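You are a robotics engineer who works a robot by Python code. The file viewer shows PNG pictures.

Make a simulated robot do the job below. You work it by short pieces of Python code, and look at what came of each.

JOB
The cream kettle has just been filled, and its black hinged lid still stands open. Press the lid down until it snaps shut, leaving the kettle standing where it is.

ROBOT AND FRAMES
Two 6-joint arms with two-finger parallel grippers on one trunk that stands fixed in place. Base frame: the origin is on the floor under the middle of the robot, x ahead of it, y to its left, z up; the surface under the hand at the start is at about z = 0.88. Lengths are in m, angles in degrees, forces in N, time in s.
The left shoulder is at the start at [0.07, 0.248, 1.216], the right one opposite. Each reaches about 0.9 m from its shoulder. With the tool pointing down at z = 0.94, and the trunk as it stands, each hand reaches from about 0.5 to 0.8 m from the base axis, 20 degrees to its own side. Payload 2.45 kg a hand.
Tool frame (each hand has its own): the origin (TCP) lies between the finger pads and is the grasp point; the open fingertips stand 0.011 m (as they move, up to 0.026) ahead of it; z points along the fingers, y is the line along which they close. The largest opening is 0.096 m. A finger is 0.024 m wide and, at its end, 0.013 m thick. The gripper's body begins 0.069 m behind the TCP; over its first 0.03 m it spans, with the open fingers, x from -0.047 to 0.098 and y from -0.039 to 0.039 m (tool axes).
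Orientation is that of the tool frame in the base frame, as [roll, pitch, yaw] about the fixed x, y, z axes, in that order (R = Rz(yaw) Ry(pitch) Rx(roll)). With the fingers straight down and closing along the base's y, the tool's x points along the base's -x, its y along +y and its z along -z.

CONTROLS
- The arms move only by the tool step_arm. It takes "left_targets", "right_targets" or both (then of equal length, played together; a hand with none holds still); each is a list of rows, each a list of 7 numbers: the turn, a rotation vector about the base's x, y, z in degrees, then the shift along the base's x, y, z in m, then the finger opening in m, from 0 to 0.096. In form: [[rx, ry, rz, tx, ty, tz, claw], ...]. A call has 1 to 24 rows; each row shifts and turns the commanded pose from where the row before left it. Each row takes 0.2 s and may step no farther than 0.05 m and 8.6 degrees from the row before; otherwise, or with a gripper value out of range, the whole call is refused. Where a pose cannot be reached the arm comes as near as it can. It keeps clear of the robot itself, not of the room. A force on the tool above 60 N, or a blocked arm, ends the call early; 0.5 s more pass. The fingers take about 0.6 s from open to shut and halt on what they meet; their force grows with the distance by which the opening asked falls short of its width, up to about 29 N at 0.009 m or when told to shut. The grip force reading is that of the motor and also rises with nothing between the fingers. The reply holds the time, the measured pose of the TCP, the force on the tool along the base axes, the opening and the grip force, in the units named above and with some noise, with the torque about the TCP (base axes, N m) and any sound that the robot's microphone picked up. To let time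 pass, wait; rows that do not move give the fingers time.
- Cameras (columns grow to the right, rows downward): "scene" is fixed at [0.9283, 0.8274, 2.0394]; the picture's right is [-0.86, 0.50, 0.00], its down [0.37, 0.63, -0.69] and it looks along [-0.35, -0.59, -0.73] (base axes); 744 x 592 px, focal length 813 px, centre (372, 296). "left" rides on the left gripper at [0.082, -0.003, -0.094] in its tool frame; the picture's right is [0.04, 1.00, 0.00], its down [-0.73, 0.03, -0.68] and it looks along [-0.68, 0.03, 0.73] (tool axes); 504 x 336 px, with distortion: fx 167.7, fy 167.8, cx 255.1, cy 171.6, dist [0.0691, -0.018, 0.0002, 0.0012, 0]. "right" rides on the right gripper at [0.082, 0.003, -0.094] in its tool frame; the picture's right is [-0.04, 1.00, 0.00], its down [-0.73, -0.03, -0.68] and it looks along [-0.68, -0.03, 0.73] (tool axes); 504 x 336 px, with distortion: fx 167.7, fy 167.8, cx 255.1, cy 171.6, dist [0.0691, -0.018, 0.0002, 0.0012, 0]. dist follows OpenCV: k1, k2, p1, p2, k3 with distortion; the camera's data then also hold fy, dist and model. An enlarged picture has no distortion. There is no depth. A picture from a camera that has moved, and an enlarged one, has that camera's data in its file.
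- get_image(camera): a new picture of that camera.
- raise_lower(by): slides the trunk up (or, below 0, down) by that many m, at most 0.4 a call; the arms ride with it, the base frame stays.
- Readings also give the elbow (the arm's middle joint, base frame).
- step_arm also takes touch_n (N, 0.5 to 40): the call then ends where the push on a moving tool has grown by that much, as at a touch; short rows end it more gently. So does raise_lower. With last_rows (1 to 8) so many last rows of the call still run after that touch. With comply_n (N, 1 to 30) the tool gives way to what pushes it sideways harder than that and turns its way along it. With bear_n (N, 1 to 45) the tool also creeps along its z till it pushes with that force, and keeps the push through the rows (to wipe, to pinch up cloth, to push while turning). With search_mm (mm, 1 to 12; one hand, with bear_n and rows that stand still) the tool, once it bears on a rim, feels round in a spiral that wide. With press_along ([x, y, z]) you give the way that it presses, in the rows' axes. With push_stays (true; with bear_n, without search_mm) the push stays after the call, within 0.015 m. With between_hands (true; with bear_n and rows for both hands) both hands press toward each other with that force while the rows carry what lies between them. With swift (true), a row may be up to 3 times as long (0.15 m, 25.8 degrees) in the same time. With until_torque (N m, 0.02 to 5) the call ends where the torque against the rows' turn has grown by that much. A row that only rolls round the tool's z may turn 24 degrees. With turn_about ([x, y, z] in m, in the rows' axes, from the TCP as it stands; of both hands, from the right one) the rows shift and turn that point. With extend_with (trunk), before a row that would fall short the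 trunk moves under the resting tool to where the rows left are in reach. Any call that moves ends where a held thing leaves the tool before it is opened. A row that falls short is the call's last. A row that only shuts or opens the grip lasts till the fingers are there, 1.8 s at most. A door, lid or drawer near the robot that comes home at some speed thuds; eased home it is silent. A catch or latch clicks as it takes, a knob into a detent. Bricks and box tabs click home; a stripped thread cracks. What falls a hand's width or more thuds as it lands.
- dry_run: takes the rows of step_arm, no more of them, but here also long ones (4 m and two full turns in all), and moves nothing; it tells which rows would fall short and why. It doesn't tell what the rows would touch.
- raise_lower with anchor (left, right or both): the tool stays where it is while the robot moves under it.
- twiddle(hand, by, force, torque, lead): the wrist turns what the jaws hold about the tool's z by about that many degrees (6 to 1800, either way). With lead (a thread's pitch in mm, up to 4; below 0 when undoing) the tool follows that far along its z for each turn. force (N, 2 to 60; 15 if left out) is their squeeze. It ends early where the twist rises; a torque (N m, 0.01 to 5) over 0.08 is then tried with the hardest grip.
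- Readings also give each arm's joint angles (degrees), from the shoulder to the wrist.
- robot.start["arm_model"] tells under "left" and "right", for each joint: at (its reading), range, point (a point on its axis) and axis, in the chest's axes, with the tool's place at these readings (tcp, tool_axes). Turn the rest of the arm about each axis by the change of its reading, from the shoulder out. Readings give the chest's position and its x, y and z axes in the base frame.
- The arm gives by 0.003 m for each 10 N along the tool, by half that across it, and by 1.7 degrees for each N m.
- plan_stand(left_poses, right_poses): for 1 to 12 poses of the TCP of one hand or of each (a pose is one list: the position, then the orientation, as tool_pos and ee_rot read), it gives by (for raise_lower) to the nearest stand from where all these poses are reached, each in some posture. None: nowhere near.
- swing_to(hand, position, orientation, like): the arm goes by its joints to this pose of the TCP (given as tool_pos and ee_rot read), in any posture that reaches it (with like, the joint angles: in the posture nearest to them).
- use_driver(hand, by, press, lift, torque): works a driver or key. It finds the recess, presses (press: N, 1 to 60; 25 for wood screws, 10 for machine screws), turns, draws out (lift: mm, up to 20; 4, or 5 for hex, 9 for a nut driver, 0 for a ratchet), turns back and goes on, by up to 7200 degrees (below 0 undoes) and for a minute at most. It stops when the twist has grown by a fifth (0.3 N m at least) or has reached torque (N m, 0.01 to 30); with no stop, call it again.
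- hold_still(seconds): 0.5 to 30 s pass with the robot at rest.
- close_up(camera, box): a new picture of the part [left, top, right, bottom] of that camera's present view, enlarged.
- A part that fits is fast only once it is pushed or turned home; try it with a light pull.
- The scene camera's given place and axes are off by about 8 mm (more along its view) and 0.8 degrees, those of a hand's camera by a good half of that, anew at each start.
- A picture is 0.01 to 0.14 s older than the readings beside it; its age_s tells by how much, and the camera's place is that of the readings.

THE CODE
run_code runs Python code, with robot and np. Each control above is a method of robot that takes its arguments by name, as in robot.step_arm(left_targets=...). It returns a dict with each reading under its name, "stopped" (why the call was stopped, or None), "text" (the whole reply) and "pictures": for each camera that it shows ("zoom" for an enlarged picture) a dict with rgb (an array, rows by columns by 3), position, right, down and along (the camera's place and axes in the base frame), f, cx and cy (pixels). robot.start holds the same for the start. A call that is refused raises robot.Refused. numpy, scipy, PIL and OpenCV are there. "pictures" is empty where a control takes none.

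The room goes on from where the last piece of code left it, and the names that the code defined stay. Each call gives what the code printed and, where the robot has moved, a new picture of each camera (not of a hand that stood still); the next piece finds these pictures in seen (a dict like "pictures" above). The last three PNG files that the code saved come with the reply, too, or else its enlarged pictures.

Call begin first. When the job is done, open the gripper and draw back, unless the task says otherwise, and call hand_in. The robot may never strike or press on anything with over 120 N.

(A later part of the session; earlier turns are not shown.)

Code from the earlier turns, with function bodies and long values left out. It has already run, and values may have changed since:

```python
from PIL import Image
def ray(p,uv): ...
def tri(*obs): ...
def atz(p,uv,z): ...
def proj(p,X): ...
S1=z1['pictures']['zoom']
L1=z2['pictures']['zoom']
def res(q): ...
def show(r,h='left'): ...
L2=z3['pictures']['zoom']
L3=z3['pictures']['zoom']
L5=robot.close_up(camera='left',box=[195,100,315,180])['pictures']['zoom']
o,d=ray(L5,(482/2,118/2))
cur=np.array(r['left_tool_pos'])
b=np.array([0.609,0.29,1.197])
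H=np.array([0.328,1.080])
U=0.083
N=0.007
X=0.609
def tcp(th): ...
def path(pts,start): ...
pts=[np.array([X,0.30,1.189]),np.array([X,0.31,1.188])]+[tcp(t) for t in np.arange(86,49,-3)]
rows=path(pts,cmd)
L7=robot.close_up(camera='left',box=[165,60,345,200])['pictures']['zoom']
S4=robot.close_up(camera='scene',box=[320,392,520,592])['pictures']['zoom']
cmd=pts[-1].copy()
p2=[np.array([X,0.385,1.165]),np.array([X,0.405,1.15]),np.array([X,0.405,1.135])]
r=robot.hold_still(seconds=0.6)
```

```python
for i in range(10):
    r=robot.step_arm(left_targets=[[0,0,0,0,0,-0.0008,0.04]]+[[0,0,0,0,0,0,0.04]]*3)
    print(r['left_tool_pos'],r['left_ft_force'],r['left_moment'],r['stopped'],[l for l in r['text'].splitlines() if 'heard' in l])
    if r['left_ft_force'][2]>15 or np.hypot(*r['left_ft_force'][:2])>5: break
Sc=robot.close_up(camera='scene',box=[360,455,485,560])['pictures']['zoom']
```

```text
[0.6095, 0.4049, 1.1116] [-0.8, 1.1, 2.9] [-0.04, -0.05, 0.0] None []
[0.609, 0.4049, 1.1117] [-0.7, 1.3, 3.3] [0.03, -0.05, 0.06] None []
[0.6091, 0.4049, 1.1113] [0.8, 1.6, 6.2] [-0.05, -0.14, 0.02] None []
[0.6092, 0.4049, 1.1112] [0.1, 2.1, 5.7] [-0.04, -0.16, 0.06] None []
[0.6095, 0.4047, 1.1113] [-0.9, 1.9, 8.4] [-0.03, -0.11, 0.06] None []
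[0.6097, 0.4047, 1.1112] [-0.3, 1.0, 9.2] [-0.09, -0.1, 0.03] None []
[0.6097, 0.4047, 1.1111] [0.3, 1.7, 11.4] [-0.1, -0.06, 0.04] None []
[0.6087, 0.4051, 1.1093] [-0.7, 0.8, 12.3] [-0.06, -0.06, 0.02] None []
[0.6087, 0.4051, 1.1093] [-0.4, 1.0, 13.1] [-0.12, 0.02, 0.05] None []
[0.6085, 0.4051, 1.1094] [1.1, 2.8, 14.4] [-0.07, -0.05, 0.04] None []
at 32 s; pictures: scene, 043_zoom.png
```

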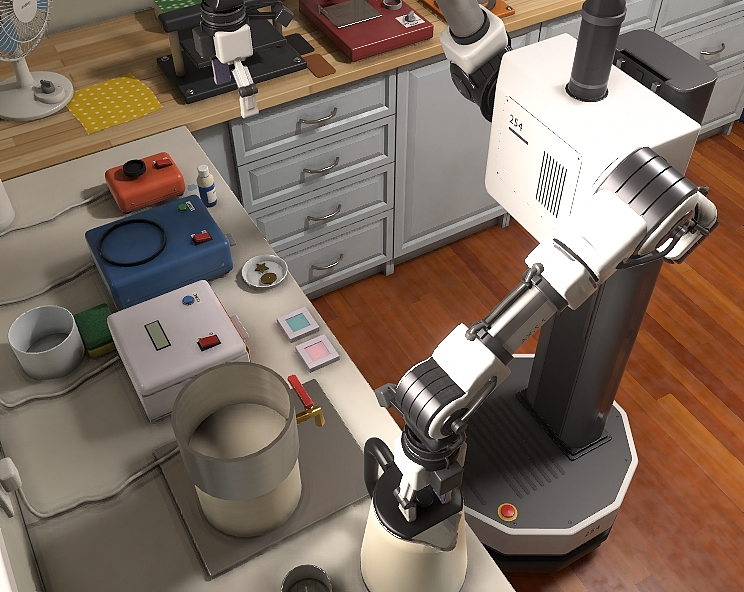

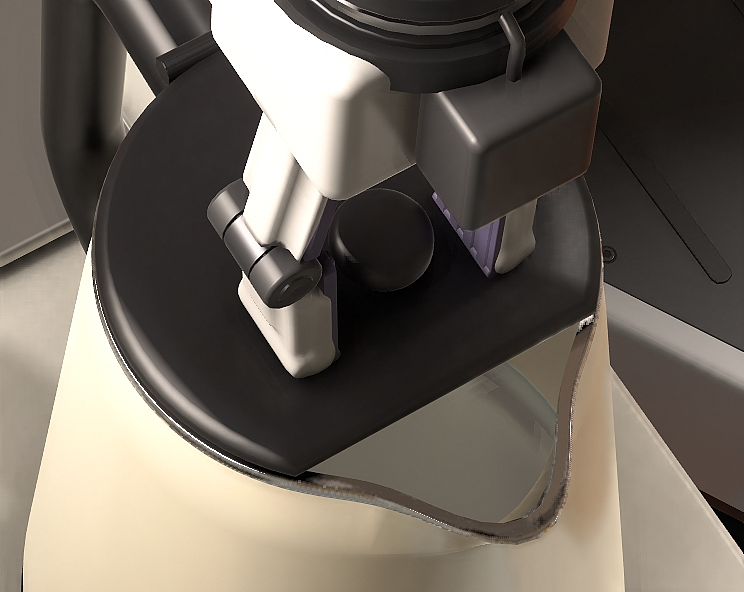

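```python
for i in range(7):
    r=robot.step_arm(left_targets=[[0,0,0,0,0,-0.001,0.04]]+[[0,0,0,0,0,0,0.04]]*3)
    print(r['left_tool_pos'],r['left_ft_force'],r['left_moment'],r['stopped'],[l for l in r['text'].splitlines() if 'heard' in l])
    if r['left_ft_force'][2]>23 or np.hypot(*r['left_ft_force'][:2])>5: break
Sd=robot.close_up(camera='scene',box=[360,455,485,560])['pictures']['zoom']
r=robot.step_arm(left_targets=[[0,0,0,0,0,-0.0+0.004,0.04]]*5+[[0,0,0,0,0,0.02,0.04]]*4);show(r)
Se=robot.close_up(camera='scene',box=[360,455,485,560])['pictures']['zoom']
```

```text
[0.6084, 0.4051, 1.1093] [1.8, 3.7, 14.7] [-0.09, -0.03, 0.02] None []
[0.6086, 0.4051, 1.1092] [0.4, 2.8, 17.4] [-0.16, -0.01, -0.03] None []
[0.6086, 0.4051, 1.1092] [-0.6, 2.3, 20.2] [-0.18, 0.03, -0.03] None []
[0.6089, 0.4051, 1.109] [-1.4, 5.0, 24.6] [-0.17, 0.15, -0.04] None []
t 36.7 stop stopped in row 5 (left hand): the held thing left the tool; the commanded pose is now the measured one pos [0.6101, 0.4045, 1.1122] rot [179.9, -0.1, -89.9] F [-0.2, 0.3, 0.5] M [0.0, -0.02, -0.02] w 0.0399
  | left joints allow a turn about the tool's z of: [250.0, -80.0]
  | stopped in row 5 (left hand): the held thing left the tool; the commanded pose is now the measured one
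at 37 s; pictures: scene, 049_zoom.png, 051_zoom.png
```

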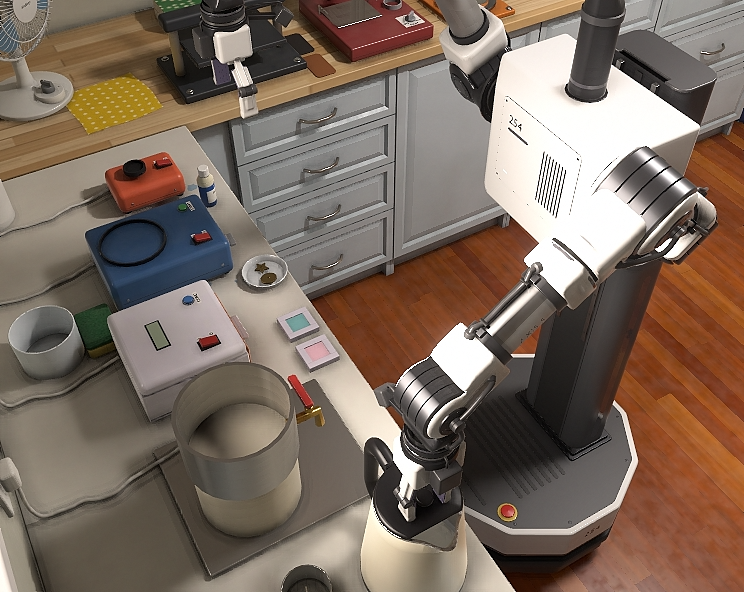

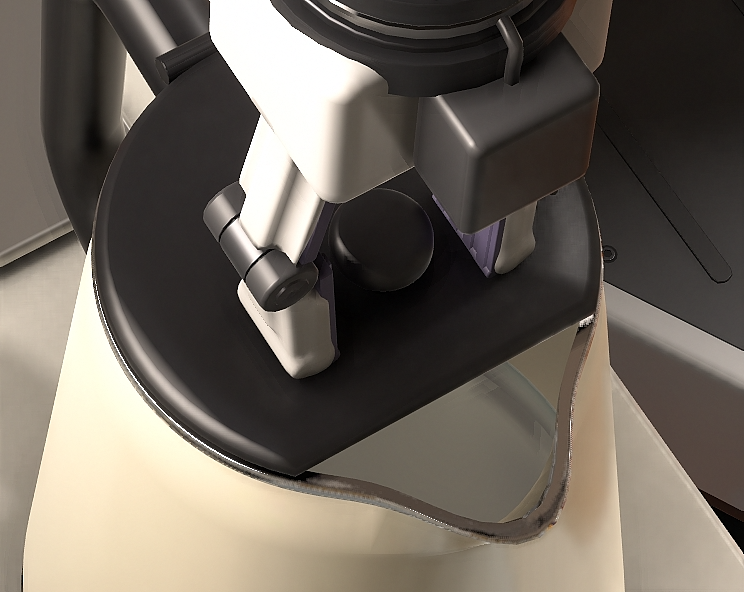

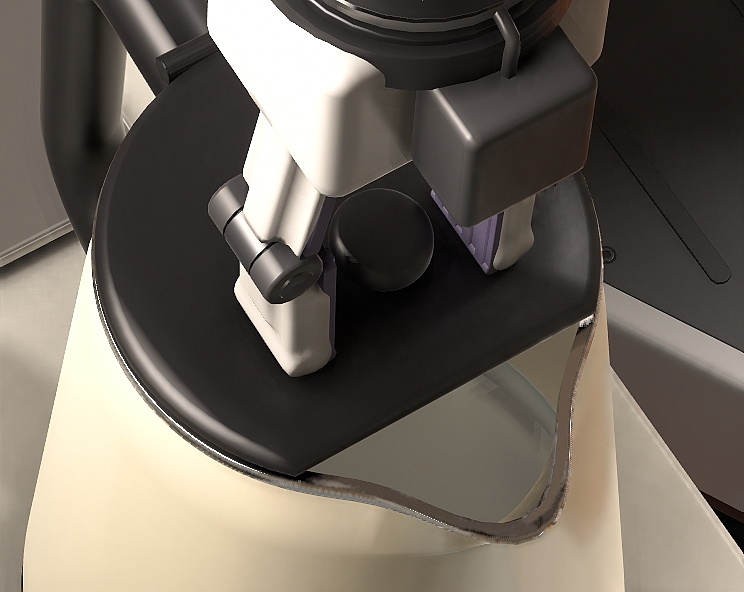

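```python
r=robot.step_arm(left_targets=[[0,0,0,0,0,0.01,0.04]]*2+[[0,0,0,0,0,0.025,0.04]]*3);show(r)
cur=np.array(r['left_tool_pos'])
b=np.array([0.475,0.385,1.20])
rows=[[0,0,-7.5,*((b-cur)/12),0.096]]*12
d=robot.dry_run(left_targets=rows);print(d['text'])
if r['stopped'] is None and 'every row' in d['text']:
    r=robot.step_arm(left_targets=rows);show(r)
    cur=np.array(r['left_tool_pos'])
    rows=[[0,0,0,-0.011,0,-0.02,0.096]]*4
    d=robot.dry_run(left_targets=rows);print(d['text'])
    if 'every row' in d['text']:
        r=robot.step_arm(left_targets=rows);show(r)
    L8=robot.close_up(camera='left',box=[190,150,330,250])['pictures']['zoom']
    Image.fromarray(L8['rgb']).resize((L8['rgb'].shape[1]*2,L8['rgb'].shape[0]*2),Image.LANCZOS).save('L8.png')
```

```text
t 38.1 stop None pos [0.6087, 0.4048, 1.2081] rot [-180.0, -0.2, -90.0] F [-0.1, -0.7, -0.4] M [0.0, 0.02, 0.03] w 0.0399
  | left joints allow a turn about the tool's z of: [250.0, -80.0]
every row is in reach
t 41.0 stop None pos [0.478, 0.3852, 1.1982] rot [-179.7, -0.1, 180.0] F [0.0, -0.3, 0.0] M [0.02, -0.02, 0.0] w 0.0963
  | left joints allow a turn about the tool's z of: [180.0, -160.0]
every row is in reach
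t 42.3 stop None pos [0.4303, 0.3858, 1.1208] rot [-179.7, -0.1, -179.9] F [0.2, -0.3, 1.1] M [-0.02, 0.02, 0.0] w 0.0963
  | left joints allow a turn about the tool's z of: [190.0, -150.0]
at 42 s; pictures: scene, left, L8.png
```

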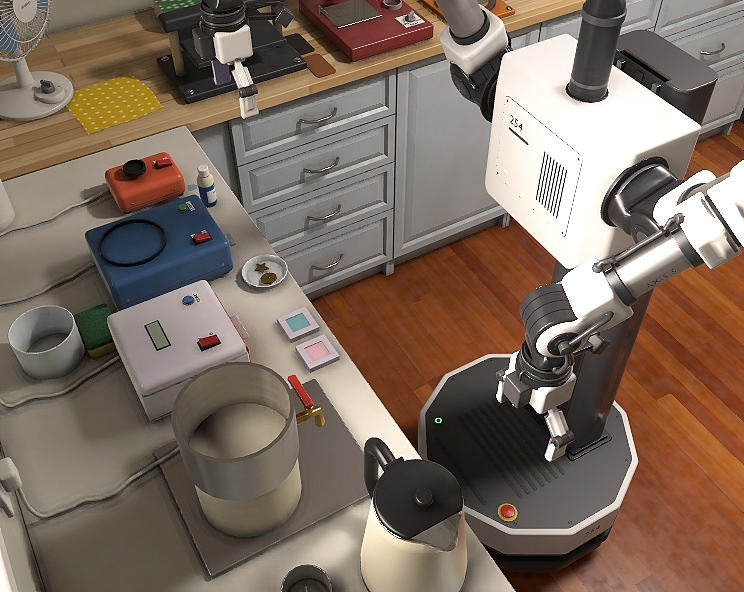

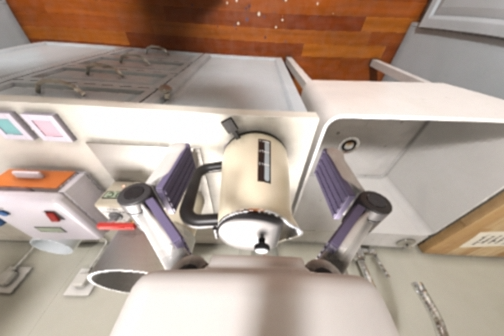

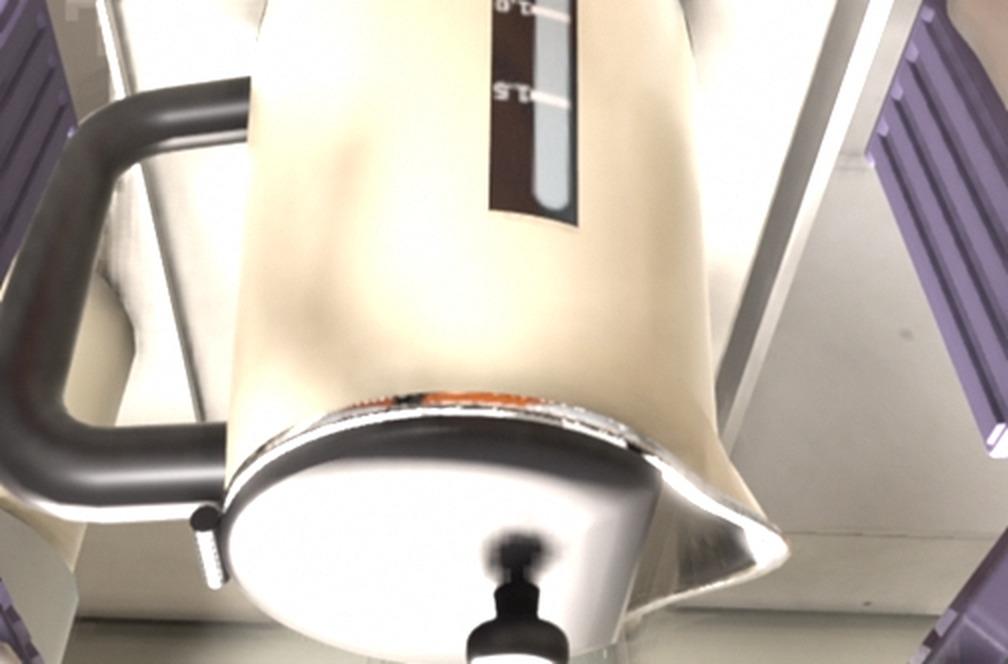

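```python
rows=[[0,0,0,0.008,-0.027,0.025,0.096]]*4
d=robot.dry_run(left_targets=rows);print(d['text'])
r=robot.step_arm(left_targets=rows);show(r)
r=robot.hold_still(seconds=2);show(r)
Sf=robot.close_up(camera='scene',box=[320,392,520,592])['pictures']['zoom']
Image.fromarray(np.hstack([S1['rgb'],Sf['rgb']])).save('cmp.png')
```

```text
every row is in reach
t 43.7 stop None pos [0.4638, 0.2763, 1.2221] rot [-179.9, -0.2, -179.9] F [0.8, -0.2, 0.7] M [0.01, -0.01, 0.0] w 0.0963
  | left joints allow a turn about the tool's z of: [170.0, -170.0]
t 45.7 stop None pos [0.4635, 0.2757, 1.221] rot [-179.9, -0.2, -179.9] F [0.7, -0.3, 0.4] M [0.03, -0.02, -0.07] w 0.0963
at 46 s; pictures: scene, left, cmp.png
```

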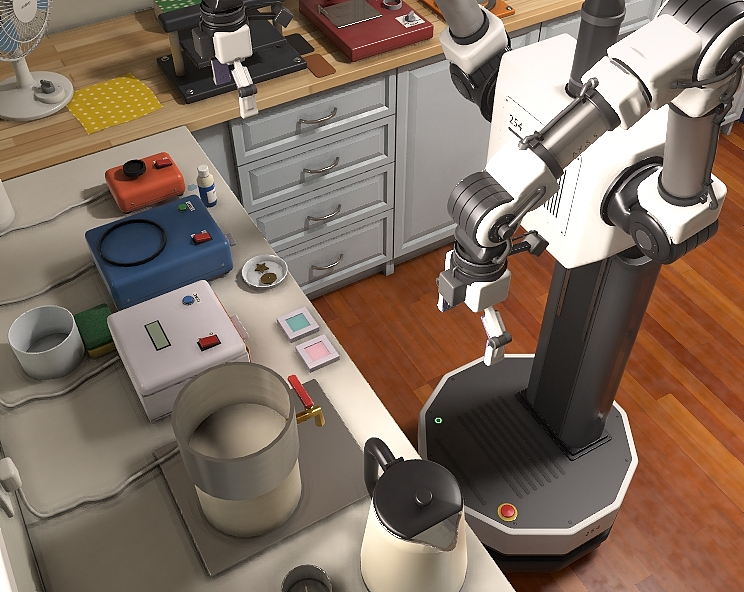

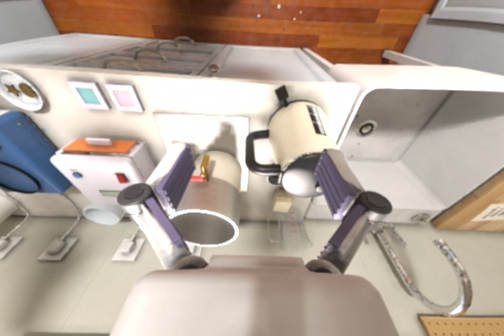

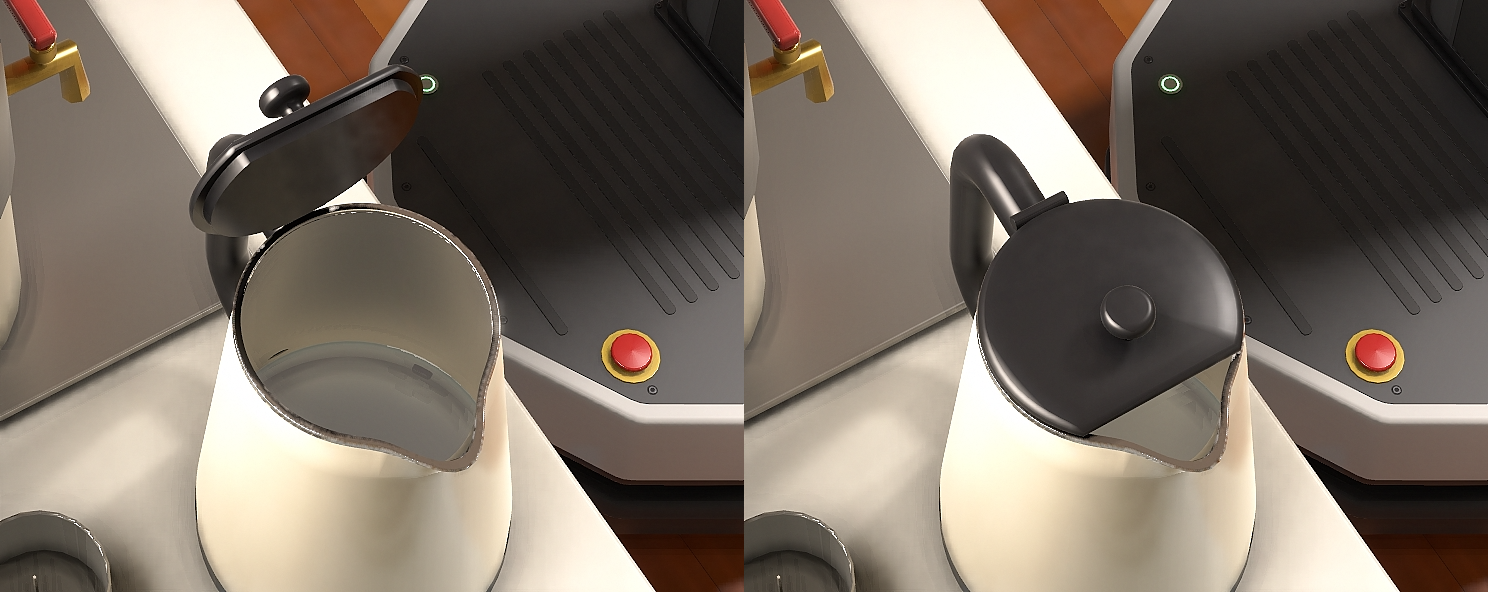

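Request:
hand_in()

```text
Handed in.
```

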